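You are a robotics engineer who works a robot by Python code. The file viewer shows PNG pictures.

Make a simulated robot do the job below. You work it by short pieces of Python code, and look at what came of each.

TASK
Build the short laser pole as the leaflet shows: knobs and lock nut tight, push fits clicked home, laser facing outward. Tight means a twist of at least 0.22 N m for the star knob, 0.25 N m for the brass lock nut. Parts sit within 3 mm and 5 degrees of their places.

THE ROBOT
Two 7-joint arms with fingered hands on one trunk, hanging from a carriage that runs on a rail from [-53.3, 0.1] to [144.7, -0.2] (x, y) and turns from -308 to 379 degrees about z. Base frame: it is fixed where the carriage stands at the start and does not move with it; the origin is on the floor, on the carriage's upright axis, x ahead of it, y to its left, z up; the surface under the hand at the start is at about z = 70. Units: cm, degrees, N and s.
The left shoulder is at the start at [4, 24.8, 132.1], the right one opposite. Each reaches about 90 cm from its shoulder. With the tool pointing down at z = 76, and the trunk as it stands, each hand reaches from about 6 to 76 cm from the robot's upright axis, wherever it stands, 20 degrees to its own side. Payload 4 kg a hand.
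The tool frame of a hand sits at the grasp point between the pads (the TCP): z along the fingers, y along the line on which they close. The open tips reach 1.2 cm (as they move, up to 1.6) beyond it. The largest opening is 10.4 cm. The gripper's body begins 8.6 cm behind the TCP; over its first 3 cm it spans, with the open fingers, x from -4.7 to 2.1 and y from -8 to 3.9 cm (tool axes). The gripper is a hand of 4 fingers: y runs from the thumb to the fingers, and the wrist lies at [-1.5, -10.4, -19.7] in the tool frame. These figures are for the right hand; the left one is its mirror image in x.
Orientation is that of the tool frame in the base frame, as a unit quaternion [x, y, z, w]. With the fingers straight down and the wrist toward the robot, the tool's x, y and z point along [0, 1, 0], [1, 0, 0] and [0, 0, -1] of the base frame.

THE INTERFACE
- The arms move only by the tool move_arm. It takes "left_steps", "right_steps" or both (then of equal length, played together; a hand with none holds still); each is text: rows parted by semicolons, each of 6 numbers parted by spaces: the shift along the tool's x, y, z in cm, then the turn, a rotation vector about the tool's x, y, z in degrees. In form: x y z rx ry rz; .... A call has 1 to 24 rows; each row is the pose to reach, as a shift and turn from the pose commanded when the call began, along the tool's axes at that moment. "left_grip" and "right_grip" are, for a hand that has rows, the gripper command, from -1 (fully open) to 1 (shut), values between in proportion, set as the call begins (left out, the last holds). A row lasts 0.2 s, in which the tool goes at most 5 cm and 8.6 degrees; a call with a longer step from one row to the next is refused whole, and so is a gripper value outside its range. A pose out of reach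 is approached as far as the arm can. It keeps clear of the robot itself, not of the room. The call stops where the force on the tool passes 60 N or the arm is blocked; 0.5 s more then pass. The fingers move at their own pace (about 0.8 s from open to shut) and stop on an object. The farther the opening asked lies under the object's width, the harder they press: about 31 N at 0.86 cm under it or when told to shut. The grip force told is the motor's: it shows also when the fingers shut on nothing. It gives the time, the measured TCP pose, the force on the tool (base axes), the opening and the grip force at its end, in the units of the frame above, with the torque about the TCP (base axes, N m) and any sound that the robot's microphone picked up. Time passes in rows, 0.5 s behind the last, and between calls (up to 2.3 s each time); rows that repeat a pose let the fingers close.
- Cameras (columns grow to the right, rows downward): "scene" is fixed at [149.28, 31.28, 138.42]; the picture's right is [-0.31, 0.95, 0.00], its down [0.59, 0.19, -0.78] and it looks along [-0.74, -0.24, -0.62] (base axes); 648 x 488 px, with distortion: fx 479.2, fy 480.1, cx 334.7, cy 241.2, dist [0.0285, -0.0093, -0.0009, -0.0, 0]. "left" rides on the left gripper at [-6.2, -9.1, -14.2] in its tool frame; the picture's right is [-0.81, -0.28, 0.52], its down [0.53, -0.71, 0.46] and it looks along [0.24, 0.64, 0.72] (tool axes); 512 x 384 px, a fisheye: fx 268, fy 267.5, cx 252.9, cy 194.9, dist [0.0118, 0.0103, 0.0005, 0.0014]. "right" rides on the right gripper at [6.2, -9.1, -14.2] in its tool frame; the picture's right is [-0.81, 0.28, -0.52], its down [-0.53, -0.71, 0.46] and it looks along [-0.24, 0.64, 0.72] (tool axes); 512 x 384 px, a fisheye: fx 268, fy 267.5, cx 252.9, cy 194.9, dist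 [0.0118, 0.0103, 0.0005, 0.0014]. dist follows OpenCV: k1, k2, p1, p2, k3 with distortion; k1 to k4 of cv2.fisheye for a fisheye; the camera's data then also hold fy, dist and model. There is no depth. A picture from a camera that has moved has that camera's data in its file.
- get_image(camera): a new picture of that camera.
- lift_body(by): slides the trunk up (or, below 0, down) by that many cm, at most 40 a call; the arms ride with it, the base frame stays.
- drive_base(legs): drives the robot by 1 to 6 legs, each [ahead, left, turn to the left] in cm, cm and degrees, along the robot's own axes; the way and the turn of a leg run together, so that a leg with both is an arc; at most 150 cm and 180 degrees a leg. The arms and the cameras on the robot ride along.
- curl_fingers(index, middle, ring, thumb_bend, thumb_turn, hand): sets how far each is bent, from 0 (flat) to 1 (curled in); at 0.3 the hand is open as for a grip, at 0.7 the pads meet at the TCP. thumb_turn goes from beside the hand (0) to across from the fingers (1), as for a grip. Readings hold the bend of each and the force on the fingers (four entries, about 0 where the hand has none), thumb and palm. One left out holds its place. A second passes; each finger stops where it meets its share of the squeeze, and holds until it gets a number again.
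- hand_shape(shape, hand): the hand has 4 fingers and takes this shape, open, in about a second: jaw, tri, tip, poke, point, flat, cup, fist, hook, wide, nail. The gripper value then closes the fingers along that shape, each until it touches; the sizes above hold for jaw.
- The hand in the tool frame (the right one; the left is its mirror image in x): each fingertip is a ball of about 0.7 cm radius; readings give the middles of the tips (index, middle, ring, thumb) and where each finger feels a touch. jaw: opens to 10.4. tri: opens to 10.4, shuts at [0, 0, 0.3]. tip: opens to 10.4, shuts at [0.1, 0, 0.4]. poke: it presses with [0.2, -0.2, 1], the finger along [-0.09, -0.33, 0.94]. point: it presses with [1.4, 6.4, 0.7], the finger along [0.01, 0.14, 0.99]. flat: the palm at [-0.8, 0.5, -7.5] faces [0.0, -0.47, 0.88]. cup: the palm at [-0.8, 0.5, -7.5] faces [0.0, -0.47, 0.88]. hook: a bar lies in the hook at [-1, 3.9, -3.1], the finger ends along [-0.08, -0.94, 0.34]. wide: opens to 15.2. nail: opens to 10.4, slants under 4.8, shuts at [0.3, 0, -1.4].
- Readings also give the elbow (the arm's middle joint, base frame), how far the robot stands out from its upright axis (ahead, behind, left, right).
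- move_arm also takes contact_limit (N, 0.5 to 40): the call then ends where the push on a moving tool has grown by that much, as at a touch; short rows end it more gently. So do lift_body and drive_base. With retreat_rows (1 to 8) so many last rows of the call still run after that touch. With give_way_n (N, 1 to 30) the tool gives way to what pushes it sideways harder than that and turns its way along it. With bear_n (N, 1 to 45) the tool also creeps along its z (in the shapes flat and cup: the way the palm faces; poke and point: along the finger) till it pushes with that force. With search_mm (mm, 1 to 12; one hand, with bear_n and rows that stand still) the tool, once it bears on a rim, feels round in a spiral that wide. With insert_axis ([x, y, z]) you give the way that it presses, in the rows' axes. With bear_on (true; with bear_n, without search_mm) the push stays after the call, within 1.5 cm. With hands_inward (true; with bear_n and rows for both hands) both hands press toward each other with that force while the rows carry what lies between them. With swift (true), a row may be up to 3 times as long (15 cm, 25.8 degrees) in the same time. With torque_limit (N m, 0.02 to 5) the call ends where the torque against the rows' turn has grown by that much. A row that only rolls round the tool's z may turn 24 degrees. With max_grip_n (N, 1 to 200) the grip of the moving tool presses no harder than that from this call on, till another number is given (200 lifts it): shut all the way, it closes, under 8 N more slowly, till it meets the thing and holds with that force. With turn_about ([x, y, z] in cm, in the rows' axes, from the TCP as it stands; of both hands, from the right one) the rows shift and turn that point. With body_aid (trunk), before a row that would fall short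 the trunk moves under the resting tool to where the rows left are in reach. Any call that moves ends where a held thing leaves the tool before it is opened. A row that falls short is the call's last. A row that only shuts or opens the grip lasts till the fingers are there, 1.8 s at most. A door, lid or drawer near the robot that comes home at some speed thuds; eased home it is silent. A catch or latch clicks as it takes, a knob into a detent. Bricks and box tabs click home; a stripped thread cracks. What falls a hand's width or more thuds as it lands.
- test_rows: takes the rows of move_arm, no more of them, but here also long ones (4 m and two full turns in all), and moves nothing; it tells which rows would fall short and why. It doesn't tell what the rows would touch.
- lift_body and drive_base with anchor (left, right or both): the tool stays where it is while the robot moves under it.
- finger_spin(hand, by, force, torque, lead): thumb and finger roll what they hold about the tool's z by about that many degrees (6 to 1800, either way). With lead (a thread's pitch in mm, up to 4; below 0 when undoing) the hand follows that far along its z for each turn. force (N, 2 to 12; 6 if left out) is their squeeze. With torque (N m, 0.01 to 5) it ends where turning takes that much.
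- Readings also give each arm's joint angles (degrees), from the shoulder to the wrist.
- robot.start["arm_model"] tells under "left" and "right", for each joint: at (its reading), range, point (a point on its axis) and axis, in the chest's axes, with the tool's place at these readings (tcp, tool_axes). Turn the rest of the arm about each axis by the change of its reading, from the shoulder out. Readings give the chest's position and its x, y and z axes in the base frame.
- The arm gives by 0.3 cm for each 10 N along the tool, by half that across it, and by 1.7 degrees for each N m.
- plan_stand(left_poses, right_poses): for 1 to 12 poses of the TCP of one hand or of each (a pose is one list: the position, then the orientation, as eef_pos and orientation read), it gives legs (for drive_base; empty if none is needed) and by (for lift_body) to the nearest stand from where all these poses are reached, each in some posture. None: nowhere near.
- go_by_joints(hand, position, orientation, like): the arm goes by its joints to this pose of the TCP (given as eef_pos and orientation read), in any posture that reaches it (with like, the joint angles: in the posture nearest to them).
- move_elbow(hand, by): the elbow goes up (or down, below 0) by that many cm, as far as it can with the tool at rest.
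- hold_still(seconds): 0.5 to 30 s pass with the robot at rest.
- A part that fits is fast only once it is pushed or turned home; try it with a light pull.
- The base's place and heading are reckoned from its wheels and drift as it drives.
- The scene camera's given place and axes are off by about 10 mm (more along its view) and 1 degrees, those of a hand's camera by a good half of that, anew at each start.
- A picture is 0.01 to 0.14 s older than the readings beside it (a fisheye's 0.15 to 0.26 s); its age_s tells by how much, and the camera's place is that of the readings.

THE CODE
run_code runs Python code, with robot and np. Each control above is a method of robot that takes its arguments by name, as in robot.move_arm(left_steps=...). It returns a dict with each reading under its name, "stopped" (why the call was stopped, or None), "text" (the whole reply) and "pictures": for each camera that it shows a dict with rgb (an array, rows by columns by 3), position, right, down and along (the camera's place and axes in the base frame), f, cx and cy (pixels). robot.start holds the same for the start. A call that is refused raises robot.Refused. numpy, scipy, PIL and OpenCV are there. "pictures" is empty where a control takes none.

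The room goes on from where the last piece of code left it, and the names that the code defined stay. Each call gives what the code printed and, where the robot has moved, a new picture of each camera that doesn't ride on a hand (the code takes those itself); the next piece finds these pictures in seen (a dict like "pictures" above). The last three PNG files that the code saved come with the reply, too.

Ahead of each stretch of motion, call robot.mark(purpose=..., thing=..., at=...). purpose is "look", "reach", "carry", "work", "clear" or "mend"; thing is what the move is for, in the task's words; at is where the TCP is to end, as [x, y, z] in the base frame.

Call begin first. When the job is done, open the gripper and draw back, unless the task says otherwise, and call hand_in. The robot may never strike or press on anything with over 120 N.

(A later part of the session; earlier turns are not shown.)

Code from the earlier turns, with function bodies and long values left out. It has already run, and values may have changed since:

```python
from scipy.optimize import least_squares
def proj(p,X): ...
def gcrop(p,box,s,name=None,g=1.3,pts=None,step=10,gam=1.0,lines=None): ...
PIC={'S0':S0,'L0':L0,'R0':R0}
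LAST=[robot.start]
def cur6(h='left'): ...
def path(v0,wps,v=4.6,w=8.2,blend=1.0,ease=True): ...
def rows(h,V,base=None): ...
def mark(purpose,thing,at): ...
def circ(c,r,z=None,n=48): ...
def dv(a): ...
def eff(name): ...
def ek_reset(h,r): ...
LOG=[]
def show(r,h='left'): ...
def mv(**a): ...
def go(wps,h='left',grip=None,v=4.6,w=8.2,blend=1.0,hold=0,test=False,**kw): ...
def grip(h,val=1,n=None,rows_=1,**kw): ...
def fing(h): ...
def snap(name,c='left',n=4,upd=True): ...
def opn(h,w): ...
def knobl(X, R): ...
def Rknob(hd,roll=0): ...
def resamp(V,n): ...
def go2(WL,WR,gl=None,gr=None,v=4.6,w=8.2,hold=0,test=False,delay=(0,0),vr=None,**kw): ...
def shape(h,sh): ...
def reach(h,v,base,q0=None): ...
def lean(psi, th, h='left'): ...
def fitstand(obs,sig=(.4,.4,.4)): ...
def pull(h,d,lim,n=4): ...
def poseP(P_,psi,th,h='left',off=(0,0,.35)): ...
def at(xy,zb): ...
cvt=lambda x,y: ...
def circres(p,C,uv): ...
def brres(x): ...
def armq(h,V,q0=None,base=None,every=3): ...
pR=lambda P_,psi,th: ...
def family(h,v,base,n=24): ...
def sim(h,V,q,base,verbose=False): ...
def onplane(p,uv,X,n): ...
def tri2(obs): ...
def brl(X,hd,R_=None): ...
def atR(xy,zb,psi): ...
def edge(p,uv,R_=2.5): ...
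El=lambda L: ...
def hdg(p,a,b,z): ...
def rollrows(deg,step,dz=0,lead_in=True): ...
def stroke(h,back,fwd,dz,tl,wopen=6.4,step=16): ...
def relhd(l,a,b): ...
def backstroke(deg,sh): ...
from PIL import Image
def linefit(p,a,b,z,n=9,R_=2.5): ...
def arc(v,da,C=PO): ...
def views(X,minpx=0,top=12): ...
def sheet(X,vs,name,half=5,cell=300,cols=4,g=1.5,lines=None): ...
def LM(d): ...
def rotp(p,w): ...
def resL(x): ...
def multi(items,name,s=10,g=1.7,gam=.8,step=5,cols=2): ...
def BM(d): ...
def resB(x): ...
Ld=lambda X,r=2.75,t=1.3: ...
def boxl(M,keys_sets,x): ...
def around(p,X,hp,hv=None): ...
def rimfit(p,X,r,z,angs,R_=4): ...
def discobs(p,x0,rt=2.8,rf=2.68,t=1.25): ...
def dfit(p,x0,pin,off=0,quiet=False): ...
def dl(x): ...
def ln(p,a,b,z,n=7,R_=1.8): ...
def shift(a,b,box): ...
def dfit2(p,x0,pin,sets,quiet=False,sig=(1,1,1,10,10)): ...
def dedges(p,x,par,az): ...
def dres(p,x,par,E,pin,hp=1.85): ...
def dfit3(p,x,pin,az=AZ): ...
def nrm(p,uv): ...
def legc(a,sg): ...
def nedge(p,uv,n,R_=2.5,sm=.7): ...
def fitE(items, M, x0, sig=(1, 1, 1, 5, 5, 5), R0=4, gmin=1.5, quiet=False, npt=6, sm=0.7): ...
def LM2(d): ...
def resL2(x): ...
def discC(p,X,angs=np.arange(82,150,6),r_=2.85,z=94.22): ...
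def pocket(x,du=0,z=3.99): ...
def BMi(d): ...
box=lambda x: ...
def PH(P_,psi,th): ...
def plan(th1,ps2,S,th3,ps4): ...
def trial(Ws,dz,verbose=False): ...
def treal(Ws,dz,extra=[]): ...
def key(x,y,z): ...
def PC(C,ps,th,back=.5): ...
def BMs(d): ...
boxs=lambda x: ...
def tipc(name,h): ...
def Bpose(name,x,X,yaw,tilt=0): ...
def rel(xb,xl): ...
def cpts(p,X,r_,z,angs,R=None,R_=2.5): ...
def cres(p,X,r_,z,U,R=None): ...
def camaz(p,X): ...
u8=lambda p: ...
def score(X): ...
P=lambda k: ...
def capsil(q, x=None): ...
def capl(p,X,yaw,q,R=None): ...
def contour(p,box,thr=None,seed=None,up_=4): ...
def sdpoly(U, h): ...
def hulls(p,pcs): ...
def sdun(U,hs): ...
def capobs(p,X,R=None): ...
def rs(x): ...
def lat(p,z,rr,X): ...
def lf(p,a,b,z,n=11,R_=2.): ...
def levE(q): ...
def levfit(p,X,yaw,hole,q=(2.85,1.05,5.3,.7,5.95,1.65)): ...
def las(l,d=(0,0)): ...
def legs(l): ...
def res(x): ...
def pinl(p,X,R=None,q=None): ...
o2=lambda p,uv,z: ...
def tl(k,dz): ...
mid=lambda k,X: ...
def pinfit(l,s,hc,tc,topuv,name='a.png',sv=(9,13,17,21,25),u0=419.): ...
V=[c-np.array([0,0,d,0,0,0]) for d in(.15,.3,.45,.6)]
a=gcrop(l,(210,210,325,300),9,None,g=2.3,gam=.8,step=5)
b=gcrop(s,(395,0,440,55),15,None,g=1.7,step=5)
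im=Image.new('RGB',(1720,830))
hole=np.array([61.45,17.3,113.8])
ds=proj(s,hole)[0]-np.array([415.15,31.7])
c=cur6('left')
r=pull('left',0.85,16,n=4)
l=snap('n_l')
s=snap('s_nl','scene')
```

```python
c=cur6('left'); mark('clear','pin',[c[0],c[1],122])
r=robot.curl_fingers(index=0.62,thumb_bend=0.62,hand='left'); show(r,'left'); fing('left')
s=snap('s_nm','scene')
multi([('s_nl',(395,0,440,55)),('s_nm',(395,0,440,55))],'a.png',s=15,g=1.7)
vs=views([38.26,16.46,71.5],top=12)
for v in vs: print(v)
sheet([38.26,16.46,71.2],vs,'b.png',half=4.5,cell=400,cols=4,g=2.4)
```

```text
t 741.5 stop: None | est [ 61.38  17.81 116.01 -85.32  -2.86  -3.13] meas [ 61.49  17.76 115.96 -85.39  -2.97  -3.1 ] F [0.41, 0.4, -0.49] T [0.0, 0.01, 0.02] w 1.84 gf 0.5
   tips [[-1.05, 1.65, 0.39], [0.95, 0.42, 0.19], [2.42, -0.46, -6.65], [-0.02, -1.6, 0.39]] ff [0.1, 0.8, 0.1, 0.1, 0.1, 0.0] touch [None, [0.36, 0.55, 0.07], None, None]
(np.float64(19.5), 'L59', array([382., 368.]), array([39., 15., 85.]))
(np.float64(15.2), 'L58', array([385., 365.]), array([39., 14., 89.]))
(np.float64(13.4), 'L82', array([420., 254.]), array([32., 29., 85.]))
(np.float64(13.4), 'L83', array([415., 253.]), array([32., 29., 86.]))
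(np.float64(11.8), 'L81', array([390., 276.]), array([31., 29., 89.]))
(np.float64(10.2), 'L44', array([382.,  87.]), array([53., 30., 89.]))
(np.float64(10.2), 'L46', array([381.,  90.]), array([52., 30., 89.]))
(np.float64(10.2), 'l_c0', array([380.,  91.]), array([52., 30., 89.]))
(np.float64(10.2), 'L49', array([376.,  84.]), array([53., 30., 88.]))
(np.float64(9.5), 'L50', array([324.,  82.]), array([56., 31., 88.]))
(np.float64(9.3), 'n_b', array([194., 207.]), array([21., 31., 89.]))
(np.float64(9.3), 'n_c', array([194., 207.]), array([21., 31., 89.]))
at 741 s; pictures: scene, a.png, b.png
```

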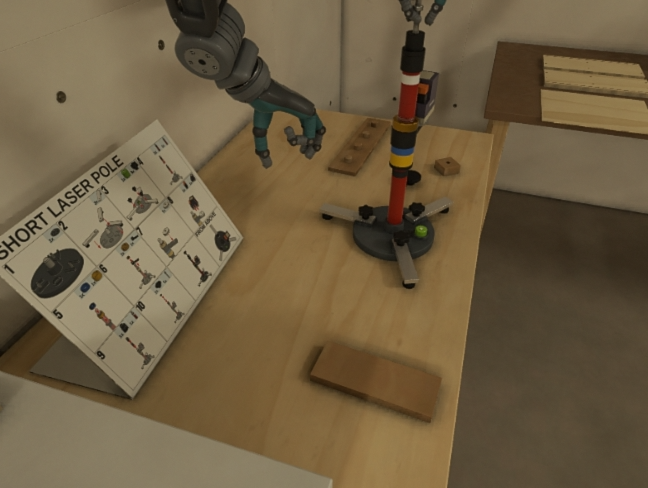

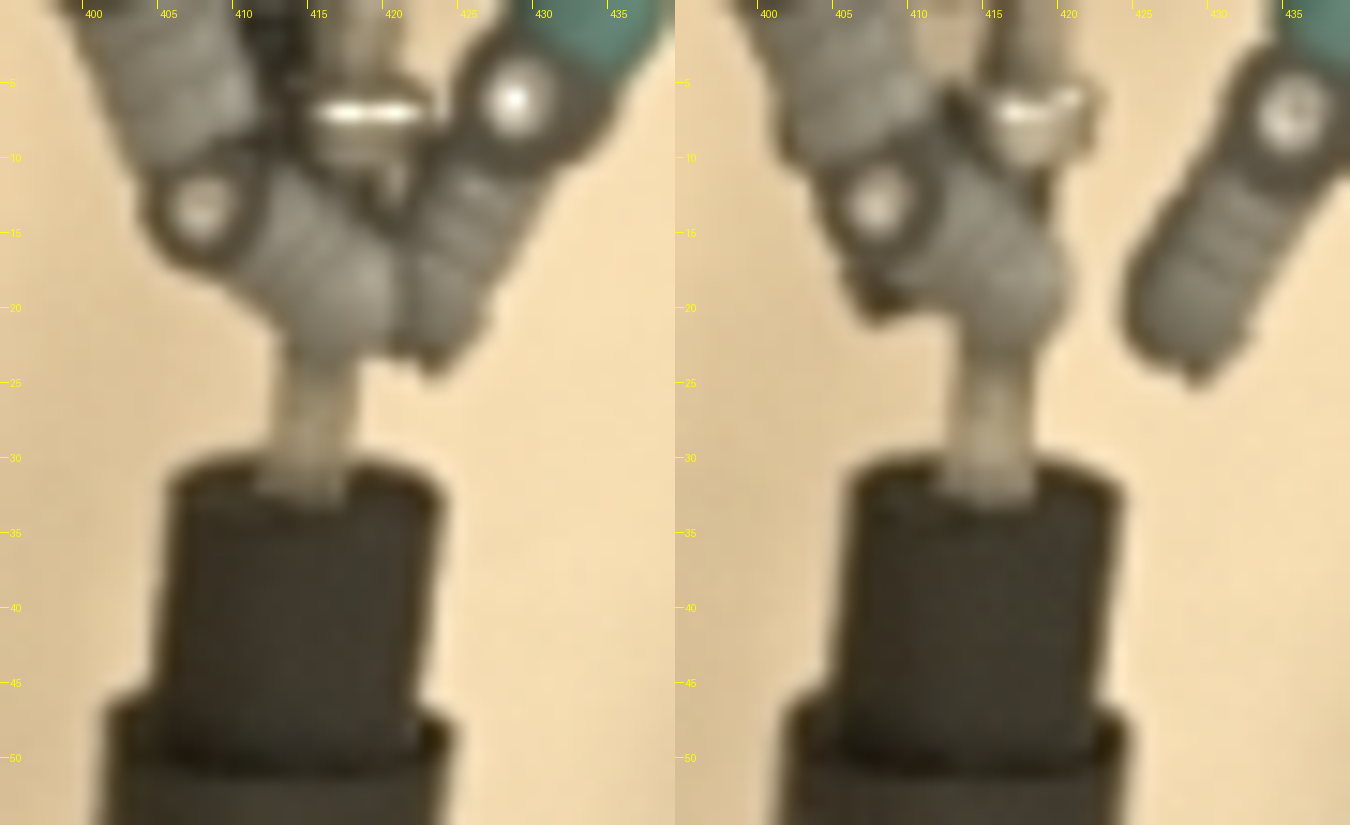

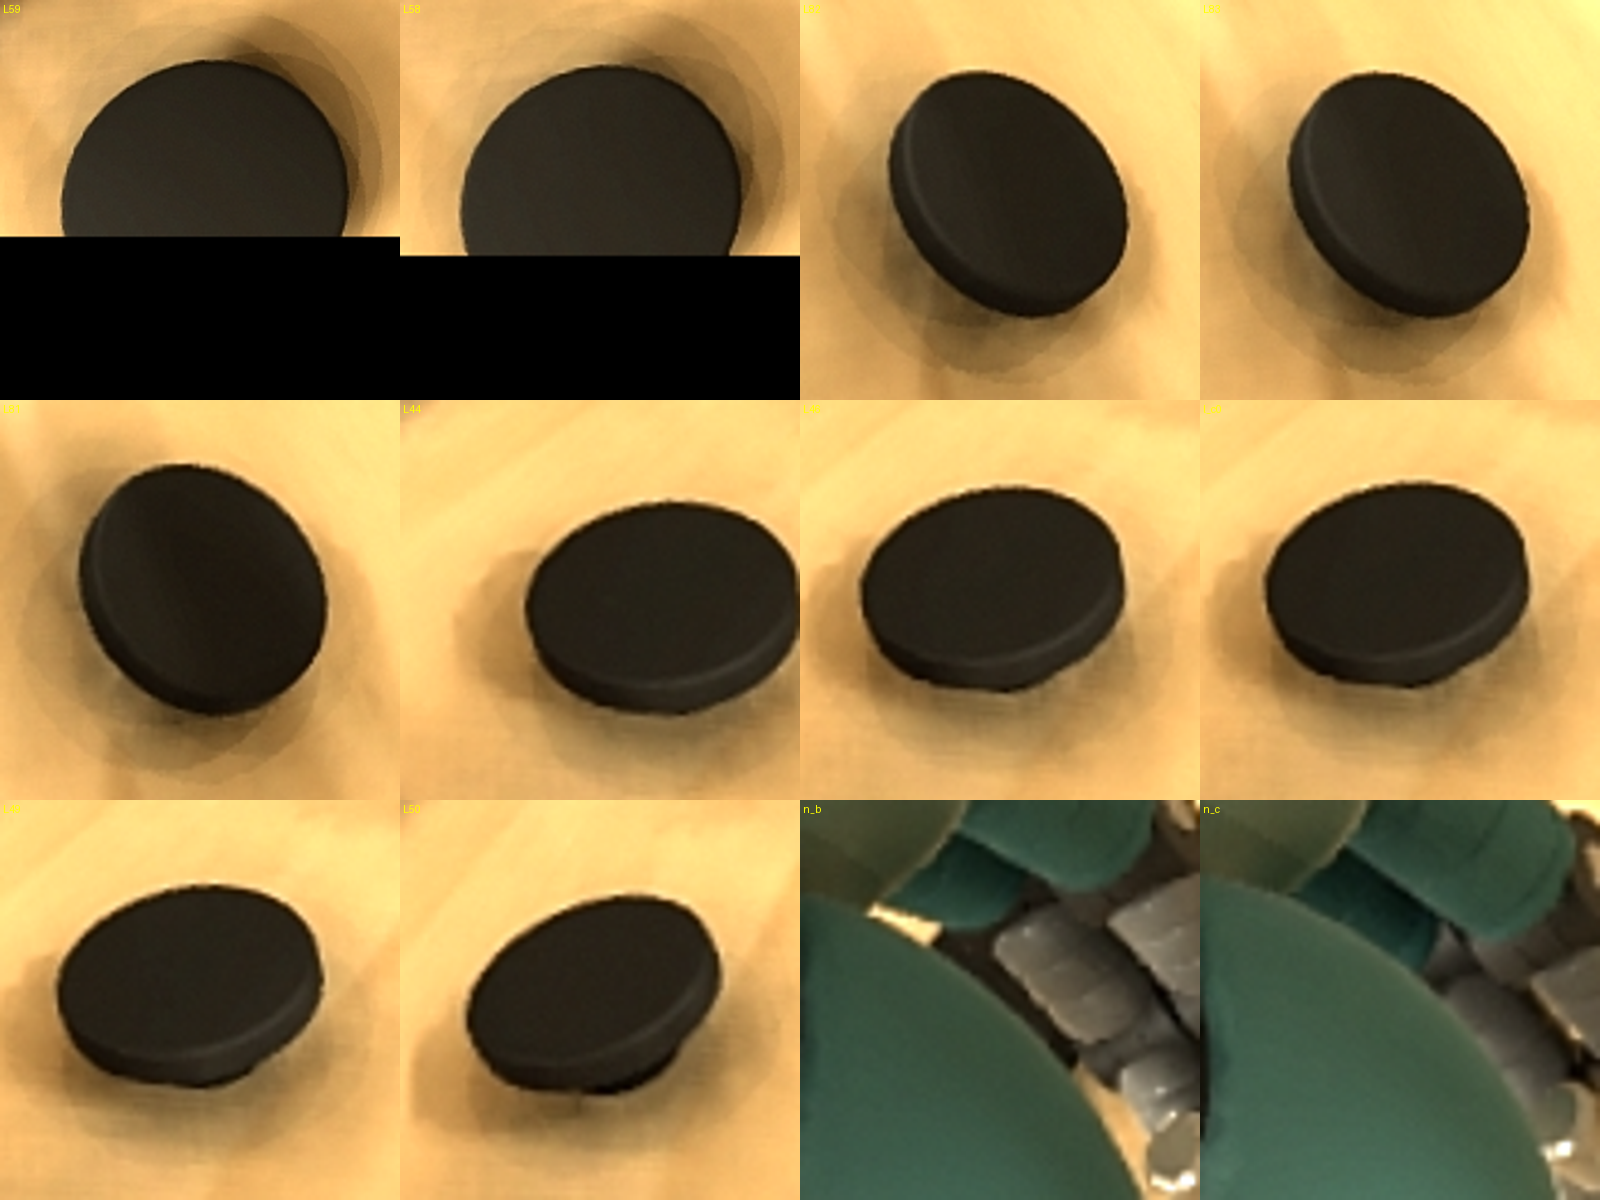

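```python
ks=['L82','L81','L50','L46','L58']; PP={k:P(k) for k in ks}; Xd=np.array([38.26,16.46,71.4]); CT={}
for k in ks:
    p=PP[k]; b=around(p,Xd,int(4.6*p['f']/np.linalg.norm(Xd-p['position']))); b=(b[0],b[1],min(b[2],512),min(b[3],383)); u=proj(p,Xd+[0,0,.5])[0]
    a=p['rgb'][b[1]:b[3],b[0]:b[2],0]; c_=contour(p,b,thr=np.percentile(a,10)*.55+np.percentile(a,60)*.45-8,seed=u); CT[k]=c_[(c_[:,1]<380)&(c_[:,0]<508)][::2]
def padp(q):
    r_,zt,zb,rb,ch=q
    return [np.r_[circ([0,0,zt],r_-ch),circ([0,0,zt-ch],r_),circ([0,0,zb],r_)],np.r_[circ([0,0,zb],rb),circ([0,0,0],rb)]]
def res(x):
    pcs=[np.r_[x[:2],70]+pc for pc in padp(x[2:7])]; o=[(x[2:7]-[2.8,1.92,1.15,1.4,.1])/[.3,.15,.3,.4,.05],x[7:]/1.5]
    for i,k in enumerate(ks): o.append(sdun(CT[k]+x[7+2*i:9+2*i],hulls(PP[k],pcs))/.5)
    return np.concatenate(o)
o=least_squares(res,np.r_[38.26,16.46,2.8,1.92,1.15,1.4,.1,np.zeros(10)],loss='soft_l1',x_scale=np.r_[np.ones(7)*.1,np.ones(10)*.5]); xD=o.x; print(xD.round(2),np.sqrt(np.diag(np.linalg.inv(o.jac.T@o.jac)))[:7])
im=Image.new('RGB',(1400,1400))
for i,k in enumerate(ks[:4]):
    p=PP[k]; hp=int(4*p['f']/np.linalg.norm(Xd-p['position'])); X=np.r_[xD[:2],70]
    im.paste(gcrop(p,around(p,Xd,hp),350/hp,None,g=3,gam=.9,step=0,pts=CT[k],lines=[u-xD[7+2*i:9+2*i] for u in hulls(p,[X+pc for pc in padp(xD[2:7])])+[proj(p,circ(X,xD[2]-.05,70+xD[3]-.05))]]),((i%2)*700,(i//2)*700))
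im.save('a.png')
print(o2(P('c_j'),(472.5,258),71.92))
```

```text
[38.02 16.22  2.81  2.14  1.27  1.64  0.08  2.29  4.25  3.35  5.39  0.83 -0.56  1.34  0.12  5.01  1.19] [0.07 0.1  0.02 0.11 0.1  0.12 0.04]
[38.01 16.6  71.92]
at 741 s; pictures: a.png
```

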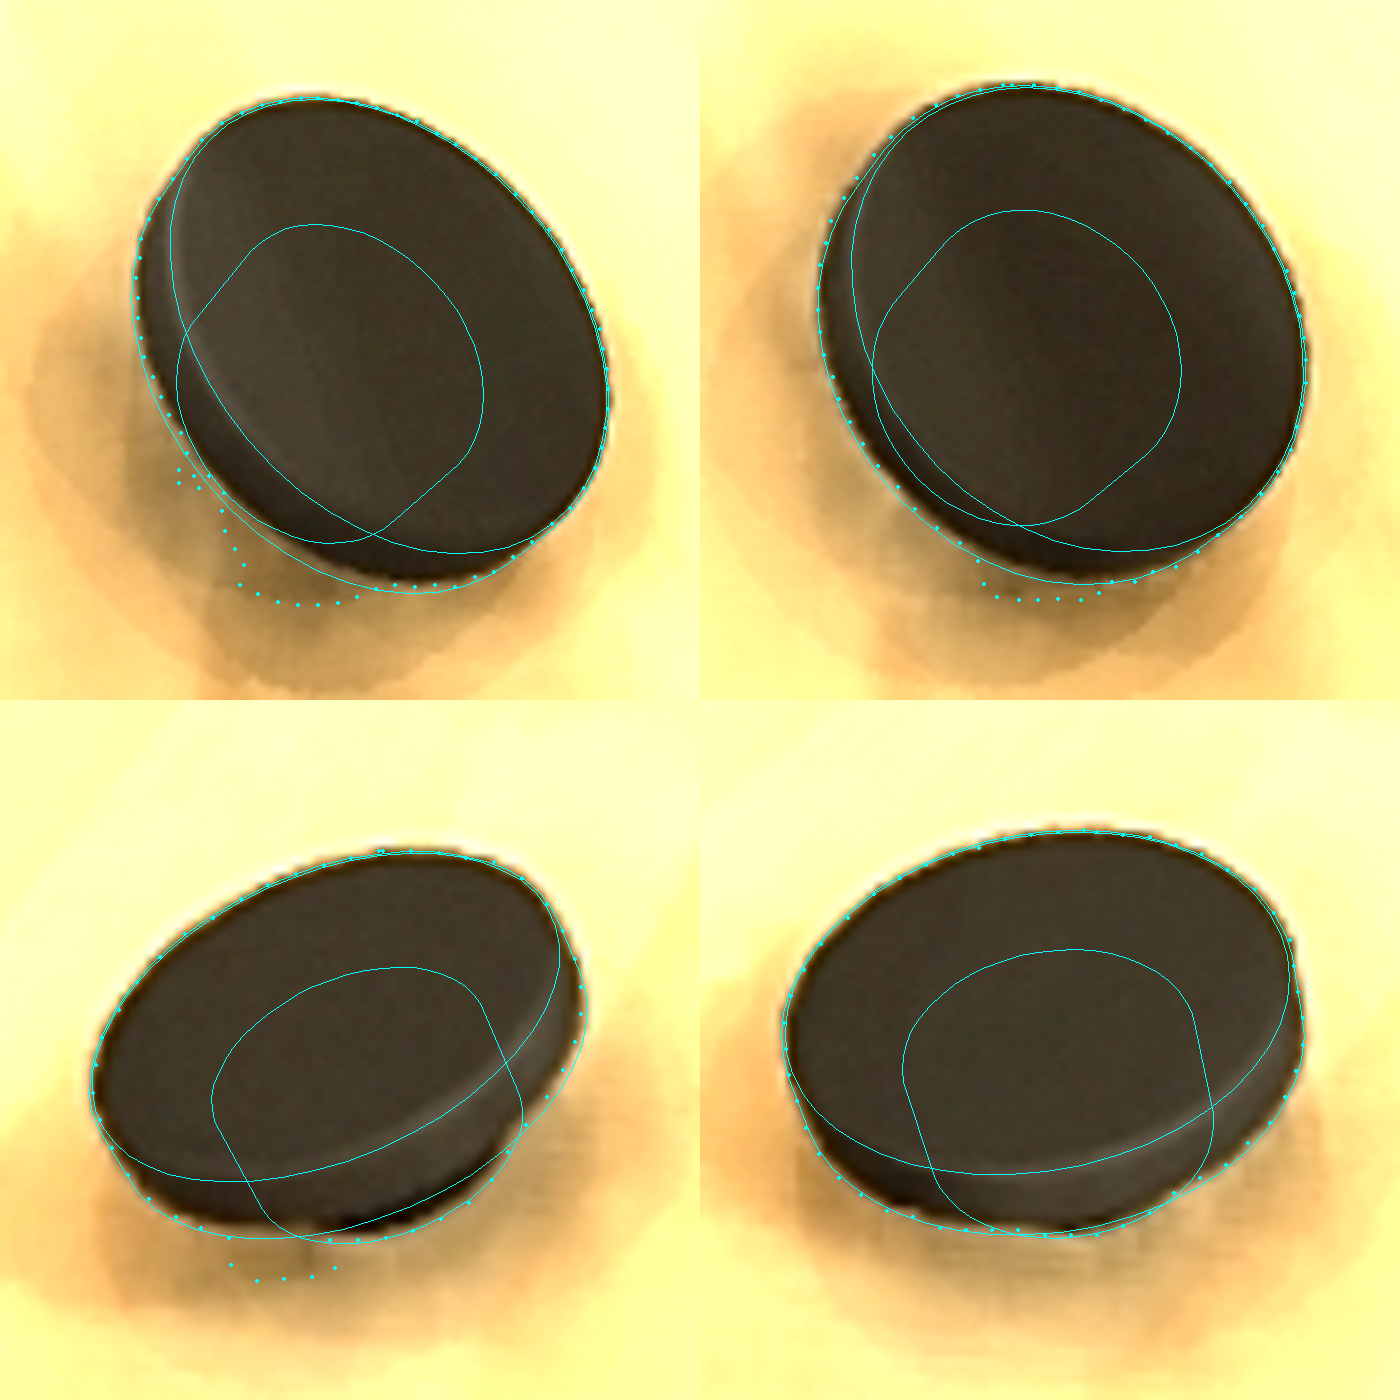

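```python
r=opn('left',6.8); ek_reset('left',r); fing('left')
c=cur6('left'); DX=np.array([38.1,16.6])
W1=[[c[0],c[1],123.5,c[3],c[4]*.5,c[5]*.5],[48,17,116,-78,0,0],[40,16.7,98,-71,0,0],[*DX,80,-65,0,0],[*DX,75.3,-65,0,0]]
print(path(c,W1,4.4,8.2,1.0)[:8]); t=go(W1,'left',test=True)
if 'every row' in t:
    mark('reach','black pad',[*DX,75.3])
    r=go(W1,'left',v=4.4,hold=3); fing('left')
    l=snap('d_a'); s=snap('s_da','scene')
    gcrop(l,(190,170,380,350),6,'a.png',g=2,gam=.8,lines=[proj(l,circ([*DX,72.0],2.8)),proj(l,circ([*DX,71.2],2.8))])
    multi([('s_nk',(395,0,440,55)),('s_da',(395,0,440,55))],'b.png',s=15,g=1.7)
```

```text
t 742.4 stop: None | est [ 61.41  17.79 115.99 -85.34  -2.9   -3.12] meas [ 61.46  17.75 115.96 -85.39  -2.97  -3.1 ] F [0.09, 0.01, -0.18] T [-0.02, -0.02, 0.01] w 6.64 gf 0.1
   tips [[-0.85, 4.1, 0.42], [0.84, 4.11, 0.4], [2.46, -0.7, -5.59], [0.0, -4.19, 0.31]] ff [0.0, 0.0, 0.0, 0.0, 0.1, 0.1] touch None
[[ 61.44  17.74 118.25 -85.38  -2.52  -2.63]
 [ 60.32  17.68 122.03 -84.76  -1.53  -1.59]
 [ 56.46  17.47 120.7  -82.65  -0.94  -0.98]
 [ 52.83  17.27 118.68 -80.65  -0.53  -0.56]
 [ 49.37  17.08 116.39 -78.68  -0.17  -0.18]
 [ 46.83  16.96 113.13 -76.93  -0.02  -0.02]
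 [ 45.05  16.89 109.37 -75.42  -0.    -0.  ]
 [ 43.36  16.83 105.57 -73.94   0.     0.  ]]
15 rows: every row is in reach
t 746.3 stop: None | est [ 37.98  16.53  75.49 -64.83  -0.01   0.19] meas [ 38.    16.54  75.58 -64.69  -0.03   0.11] F [0.28, 0.06, -0.62] T [-0.02, -0.01, 0.01] w 6.67 gf 0.1
   tips [[-0.85, 4.1, 0.42], [0.84, 4.11, 0.4], [2.46, -0.7, -5.59], [0.0, -4.19, 0.31]] ff [0.0, 0.1, 0.0, 0.0, 0.1, 0.1] touch None
at 746 s; pictures: scene, a.png, b.png
```

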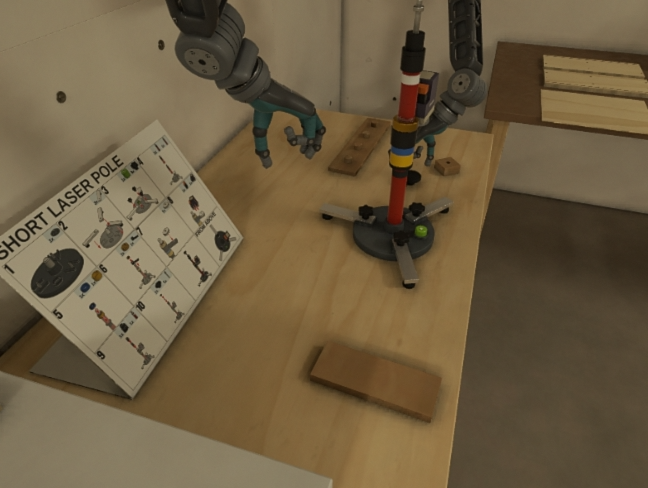

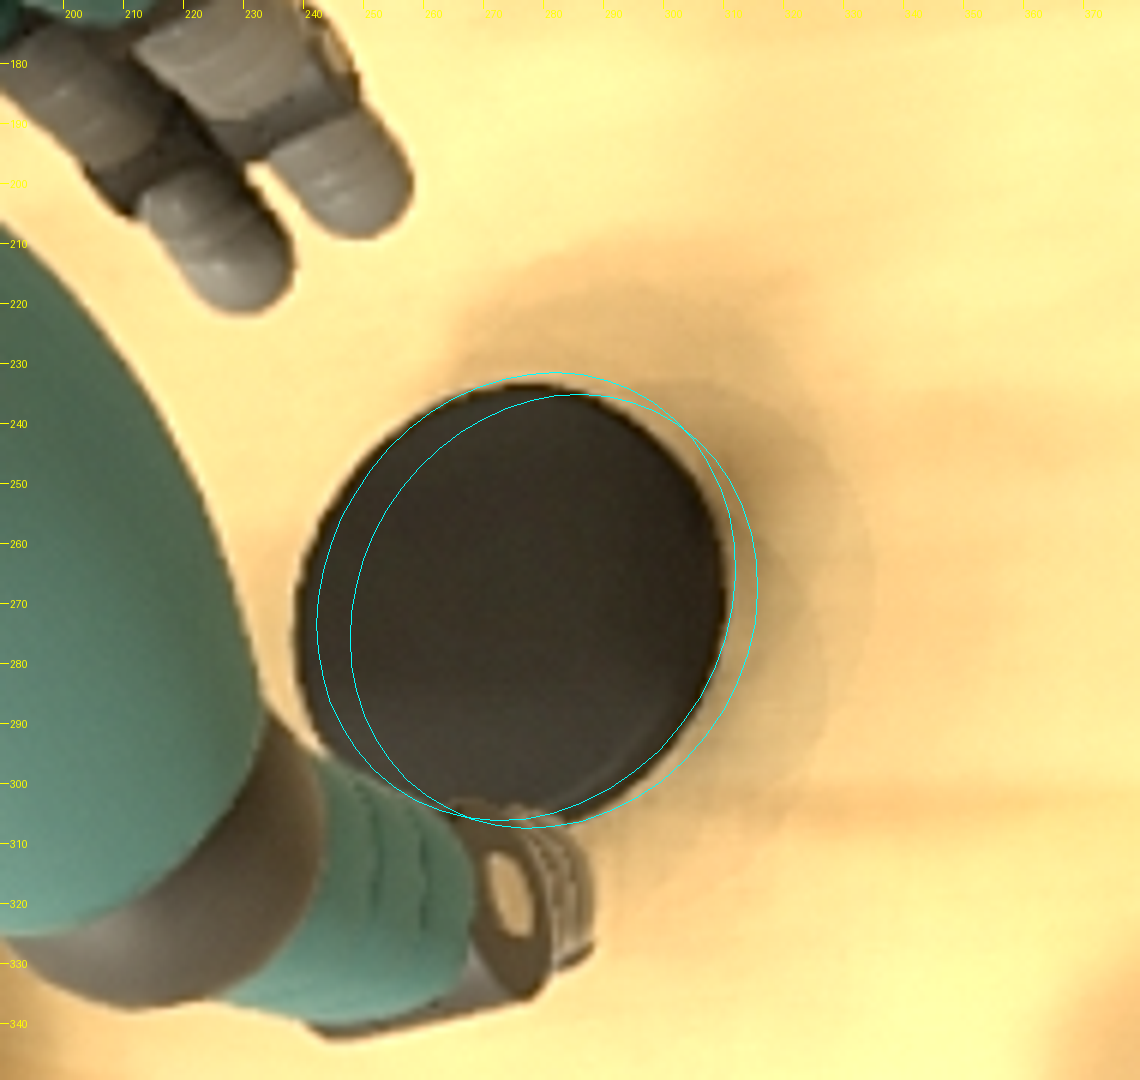

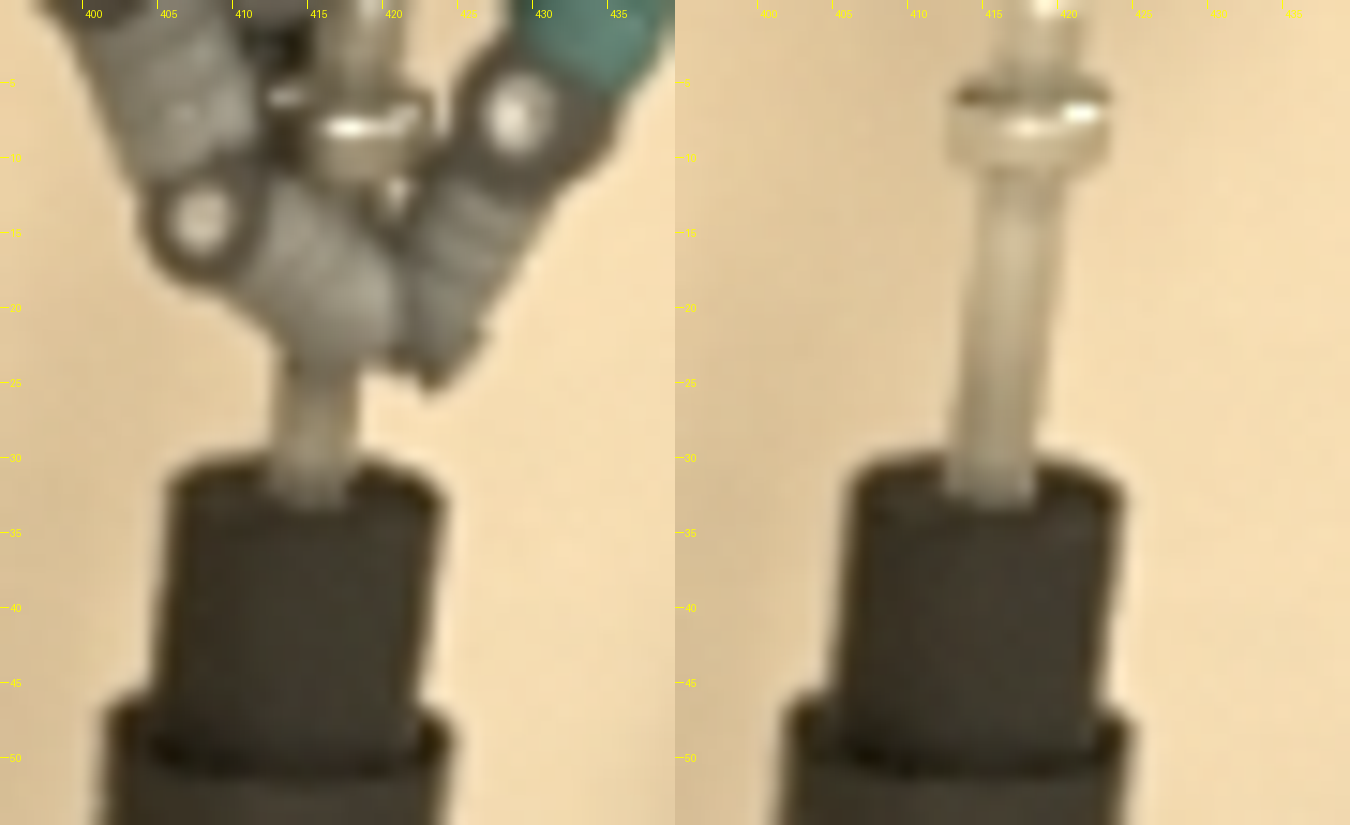

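```python
def padfit(l,X0,R=None,free_tilt=False,far=np.arange(95,266,10),near=np.arange(-70,31,10),sigz=.15,show_=True):
    az=camaz(l,X0); X0=np.array(X0,float)
    for it in range(2):
        Uf=cpts(l,X0,2.76,0,az+far,R,R_=4 if it==0 else 2.); Un=cpts(l,X0,2.8,-.8,az+near,R,R_=4 if it==0 else 2.)
        f=lambda x:np.r_[cres(l,x[:3],x[3]-.04,0,Uf,R),cres(l,x[:3],x[3],-x[4],Un,R),(x[2]-zp)/sigz*.3,(x[3]-2.8)/.04*.3,(x[4]-.8)/.1*.3] 
        if it==0: zp=X0[2]
        o=least_squares(f,np.r_[X0,2.8,.8],loss='soft_l1',f_scale=.3,diff_step=1e-5,x_scale=.1); X0=o.x[:3]
    if show_: print(o.x.round(2),o.fun.round(1))
    return o.x,np.r_[Uf,Un]
xd,U=padfit(l,[38.3,16.7,72.0],far=np.arange(115,276,10),near=np.arange(-15,71,10))
gcrop(l,(225,220,325,320),10,'a.png',g=3,gam=.9,step=5,pts=U,lines=[proj(l,circ(xd[:3],xd[3]-.04)),proj(l,circ(xd[:3],xd[3],xd[2]-xd[4]))]); print(eff('d_a')[0])
```

```text
[38.51 16.65 71.99  2.79  0.93] [-0.1  0.1 -0.   0.1  0.2  0.1  0.2  0.1 -0.2 -0.3  0.  -0.2 -0.4 -0.6  0.1  1.9  2.  -0.2 -0.1 -0.   0.2  0.1 -0.   0.  -0.1 -0.  -0.  -0.1  0.4]
[37.92 16.6  75.56]
at 746 s; pictures: a.png
```

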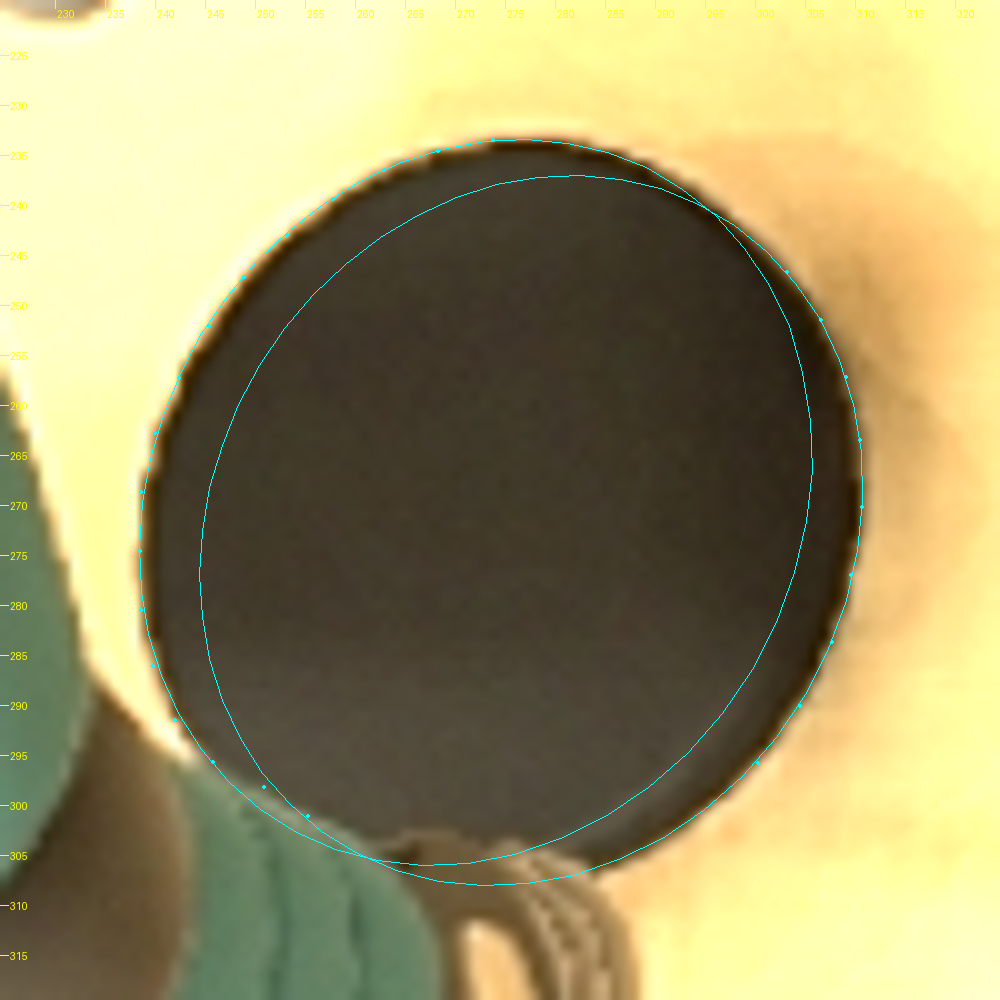

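```python
T=xd[:2]+.06*dv(-65)[:2]
mark('reach','black pad',[*T,71.9])
r=go([[*T,74,-65,0,0],[*T,71.9,-65,0,0]],'left',v=1.3,hold=2); 
l=snap('d_b'); xd2,U=padfit(l,xd[:3],far=np.arange(115,206,10),near=np.arange(0,71,10),sigz=.1); pe,Re=eff('d_b'); print(pe,Re.inv().apply(xd2[:3]-pe))
gcrop(l,(195,180,320,330),7,'a.png',g=2.4,gam=.9,step=5,pts=U,lines=[proj(l,circ(xd2[:3],xd2[3]-.04)),proj(l,circ(xd2[:3],xd2[3],xd2[2]-xd2[4]))]+[proj(l,t) for t in tipc('d_b','left')])
```

```text
t 747.6 stop: None | est [ 38.56  16.56  71.92 -64.92  -0.01   0.01] meas [ 38.62  16.52  71.97 -64.69  -0.03   0.11] F [-0.16, -0.21, 0.05] T [-0.01, -0.02, -0.02] w 6.67 gf 0.0
[38.67 16.67 71.98  2.79  0.96] [-0.  -0.2 -0.1  0.1 -0.1 -0.3 -0.3  0.   1.8  1.7 -0.4 -0.3  0.1  0.   0.2  0.3  0.1 -0.  -0.  -0.1  0.5]
[38.57 16.53 71.93] [ 0.15 -0.09 -0.05]
at 748 s; pictures: scene, a.png
```

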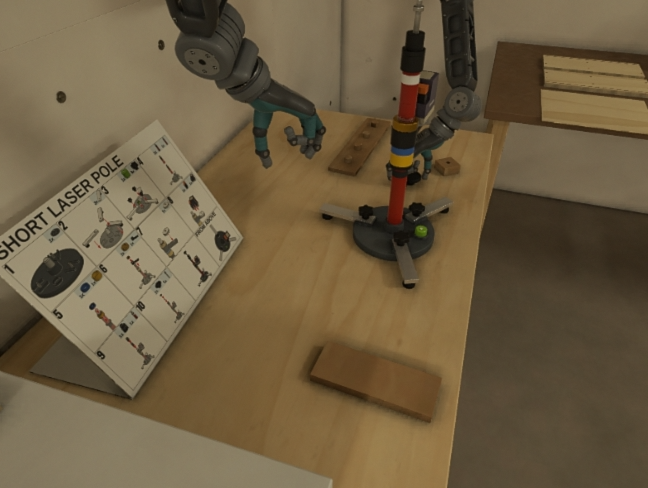

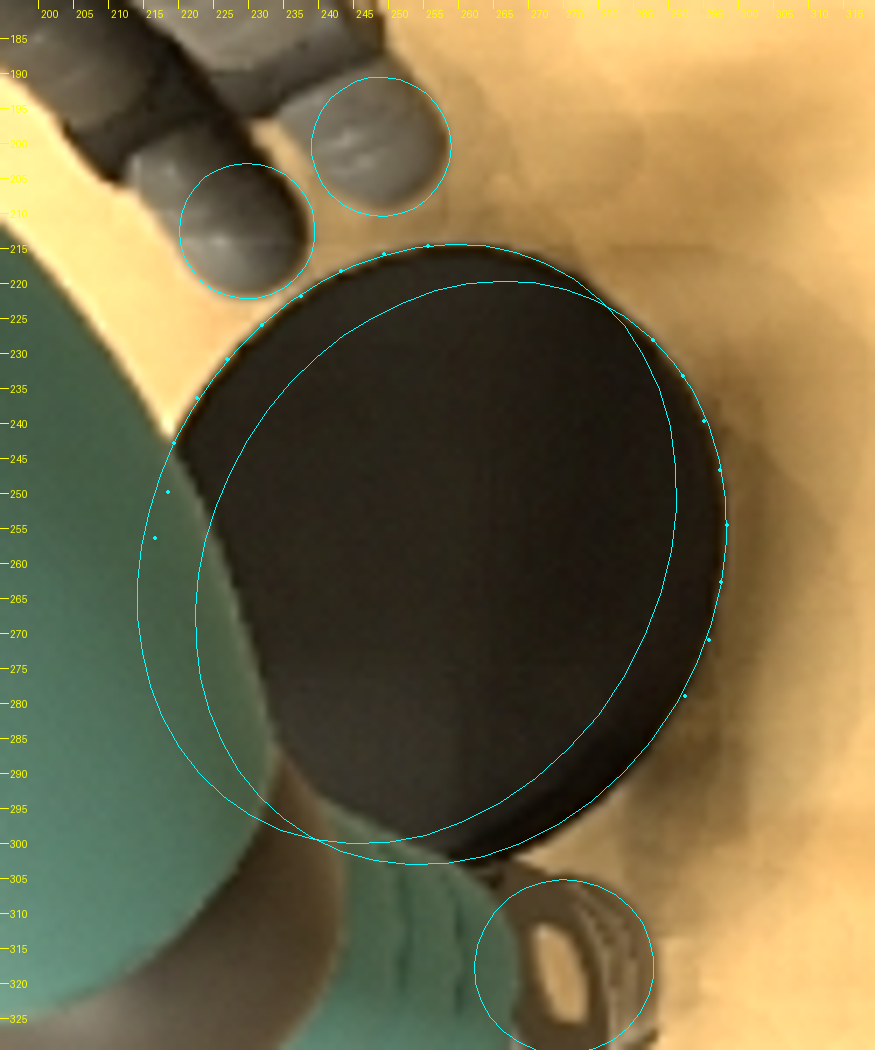

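```python
r=grip('left',1,12,1)
l=snap('d_c'); xd3,U=padfit(l,xd2[:3],far=np.arange(115,186,10),near=np.arange(0,71,10),sigz=.05); pe,Re=eff('d_c'); print(pe,Re.inv().apply(xd3[:3]-pe))
if r['left_grasp_force']>9 and 4.4<r['left_grip_width']<5.8:
    c=cur6('left'); mark('carry','black pad',[61.45,17.3,121])
    r=mv(left_steps=rows('left',[c+np.array([0,0,z,0,0,0]) for z in(.4,1.2,2.,2.4,2.4)])); show(r,'left'); fing('left')
    l2=snap('d_d'); print(shift(PIC['d_c'],PIC['d_d'],(262,205,305,260)))
    multi([('d_c',(205,190,315,315)),('d_d',(205,190,315,315))],'a.png',s=8,g=2.6)
```

```text
t 749.1 stop: None | est [ 38.58  16.53  71.94 -64.82  -0.01   0.02] meas [ 38.61  16.54  71.97 -64.69  -0.03   0.11] F [-0.01, -0.08, 0.03] T [-0.02, 0.0, 0.01] w 4.13 gf 12.1
   tips [[-0.92, 2.71, 0.45], [0.91, 2.57, 0.34], [2.47, -0.69, -5.97], [0.04, -2.63, 0.24]] ff [3.9, 2.7, 0.0, 0.0, 6.8, 0.0] touch [[-0.57, 2.18, 0.28], [0.69, 2.16, 0.33], None, [-0.01, -1.99, 0.12]]
[38.75 16.52 71.98  2.82  0.46] [ 1.5  0.3 -0.   2.4 -0.5 -1.1 -1.2  0.3 -0.2  0.   0.3  0.3  0.3 -0.2 -0.6 -1.   0.   0.1 -1. ]
[38.58 16.51 71.95] [ 0.15  0.07 -0.04]
at 749 s; pictures: scene
```

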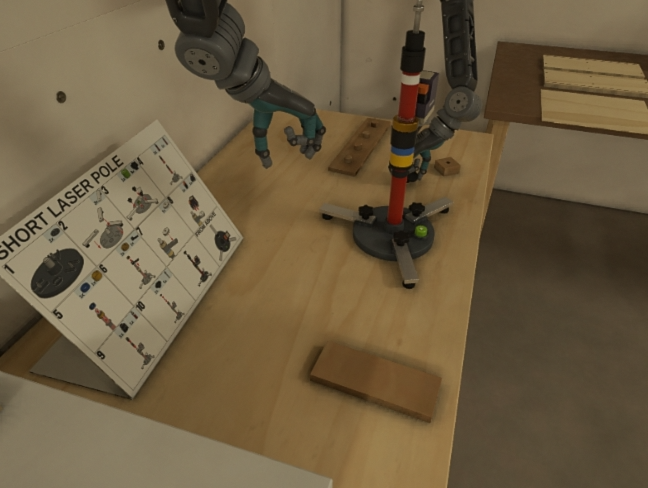

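```python
s=snap('s_dc','scene')
multi([('d_b',(200,185,315,325)),('d_c',(200,185,315,325))],'a.png',s=8,g=2.8)
multi([('s_da',(395,145,445,195)),('s_dc',(395,145,445,195))],'b.png',s=16,g=2)
```

```text
at 749 s; pictures: a.png, b.png
```

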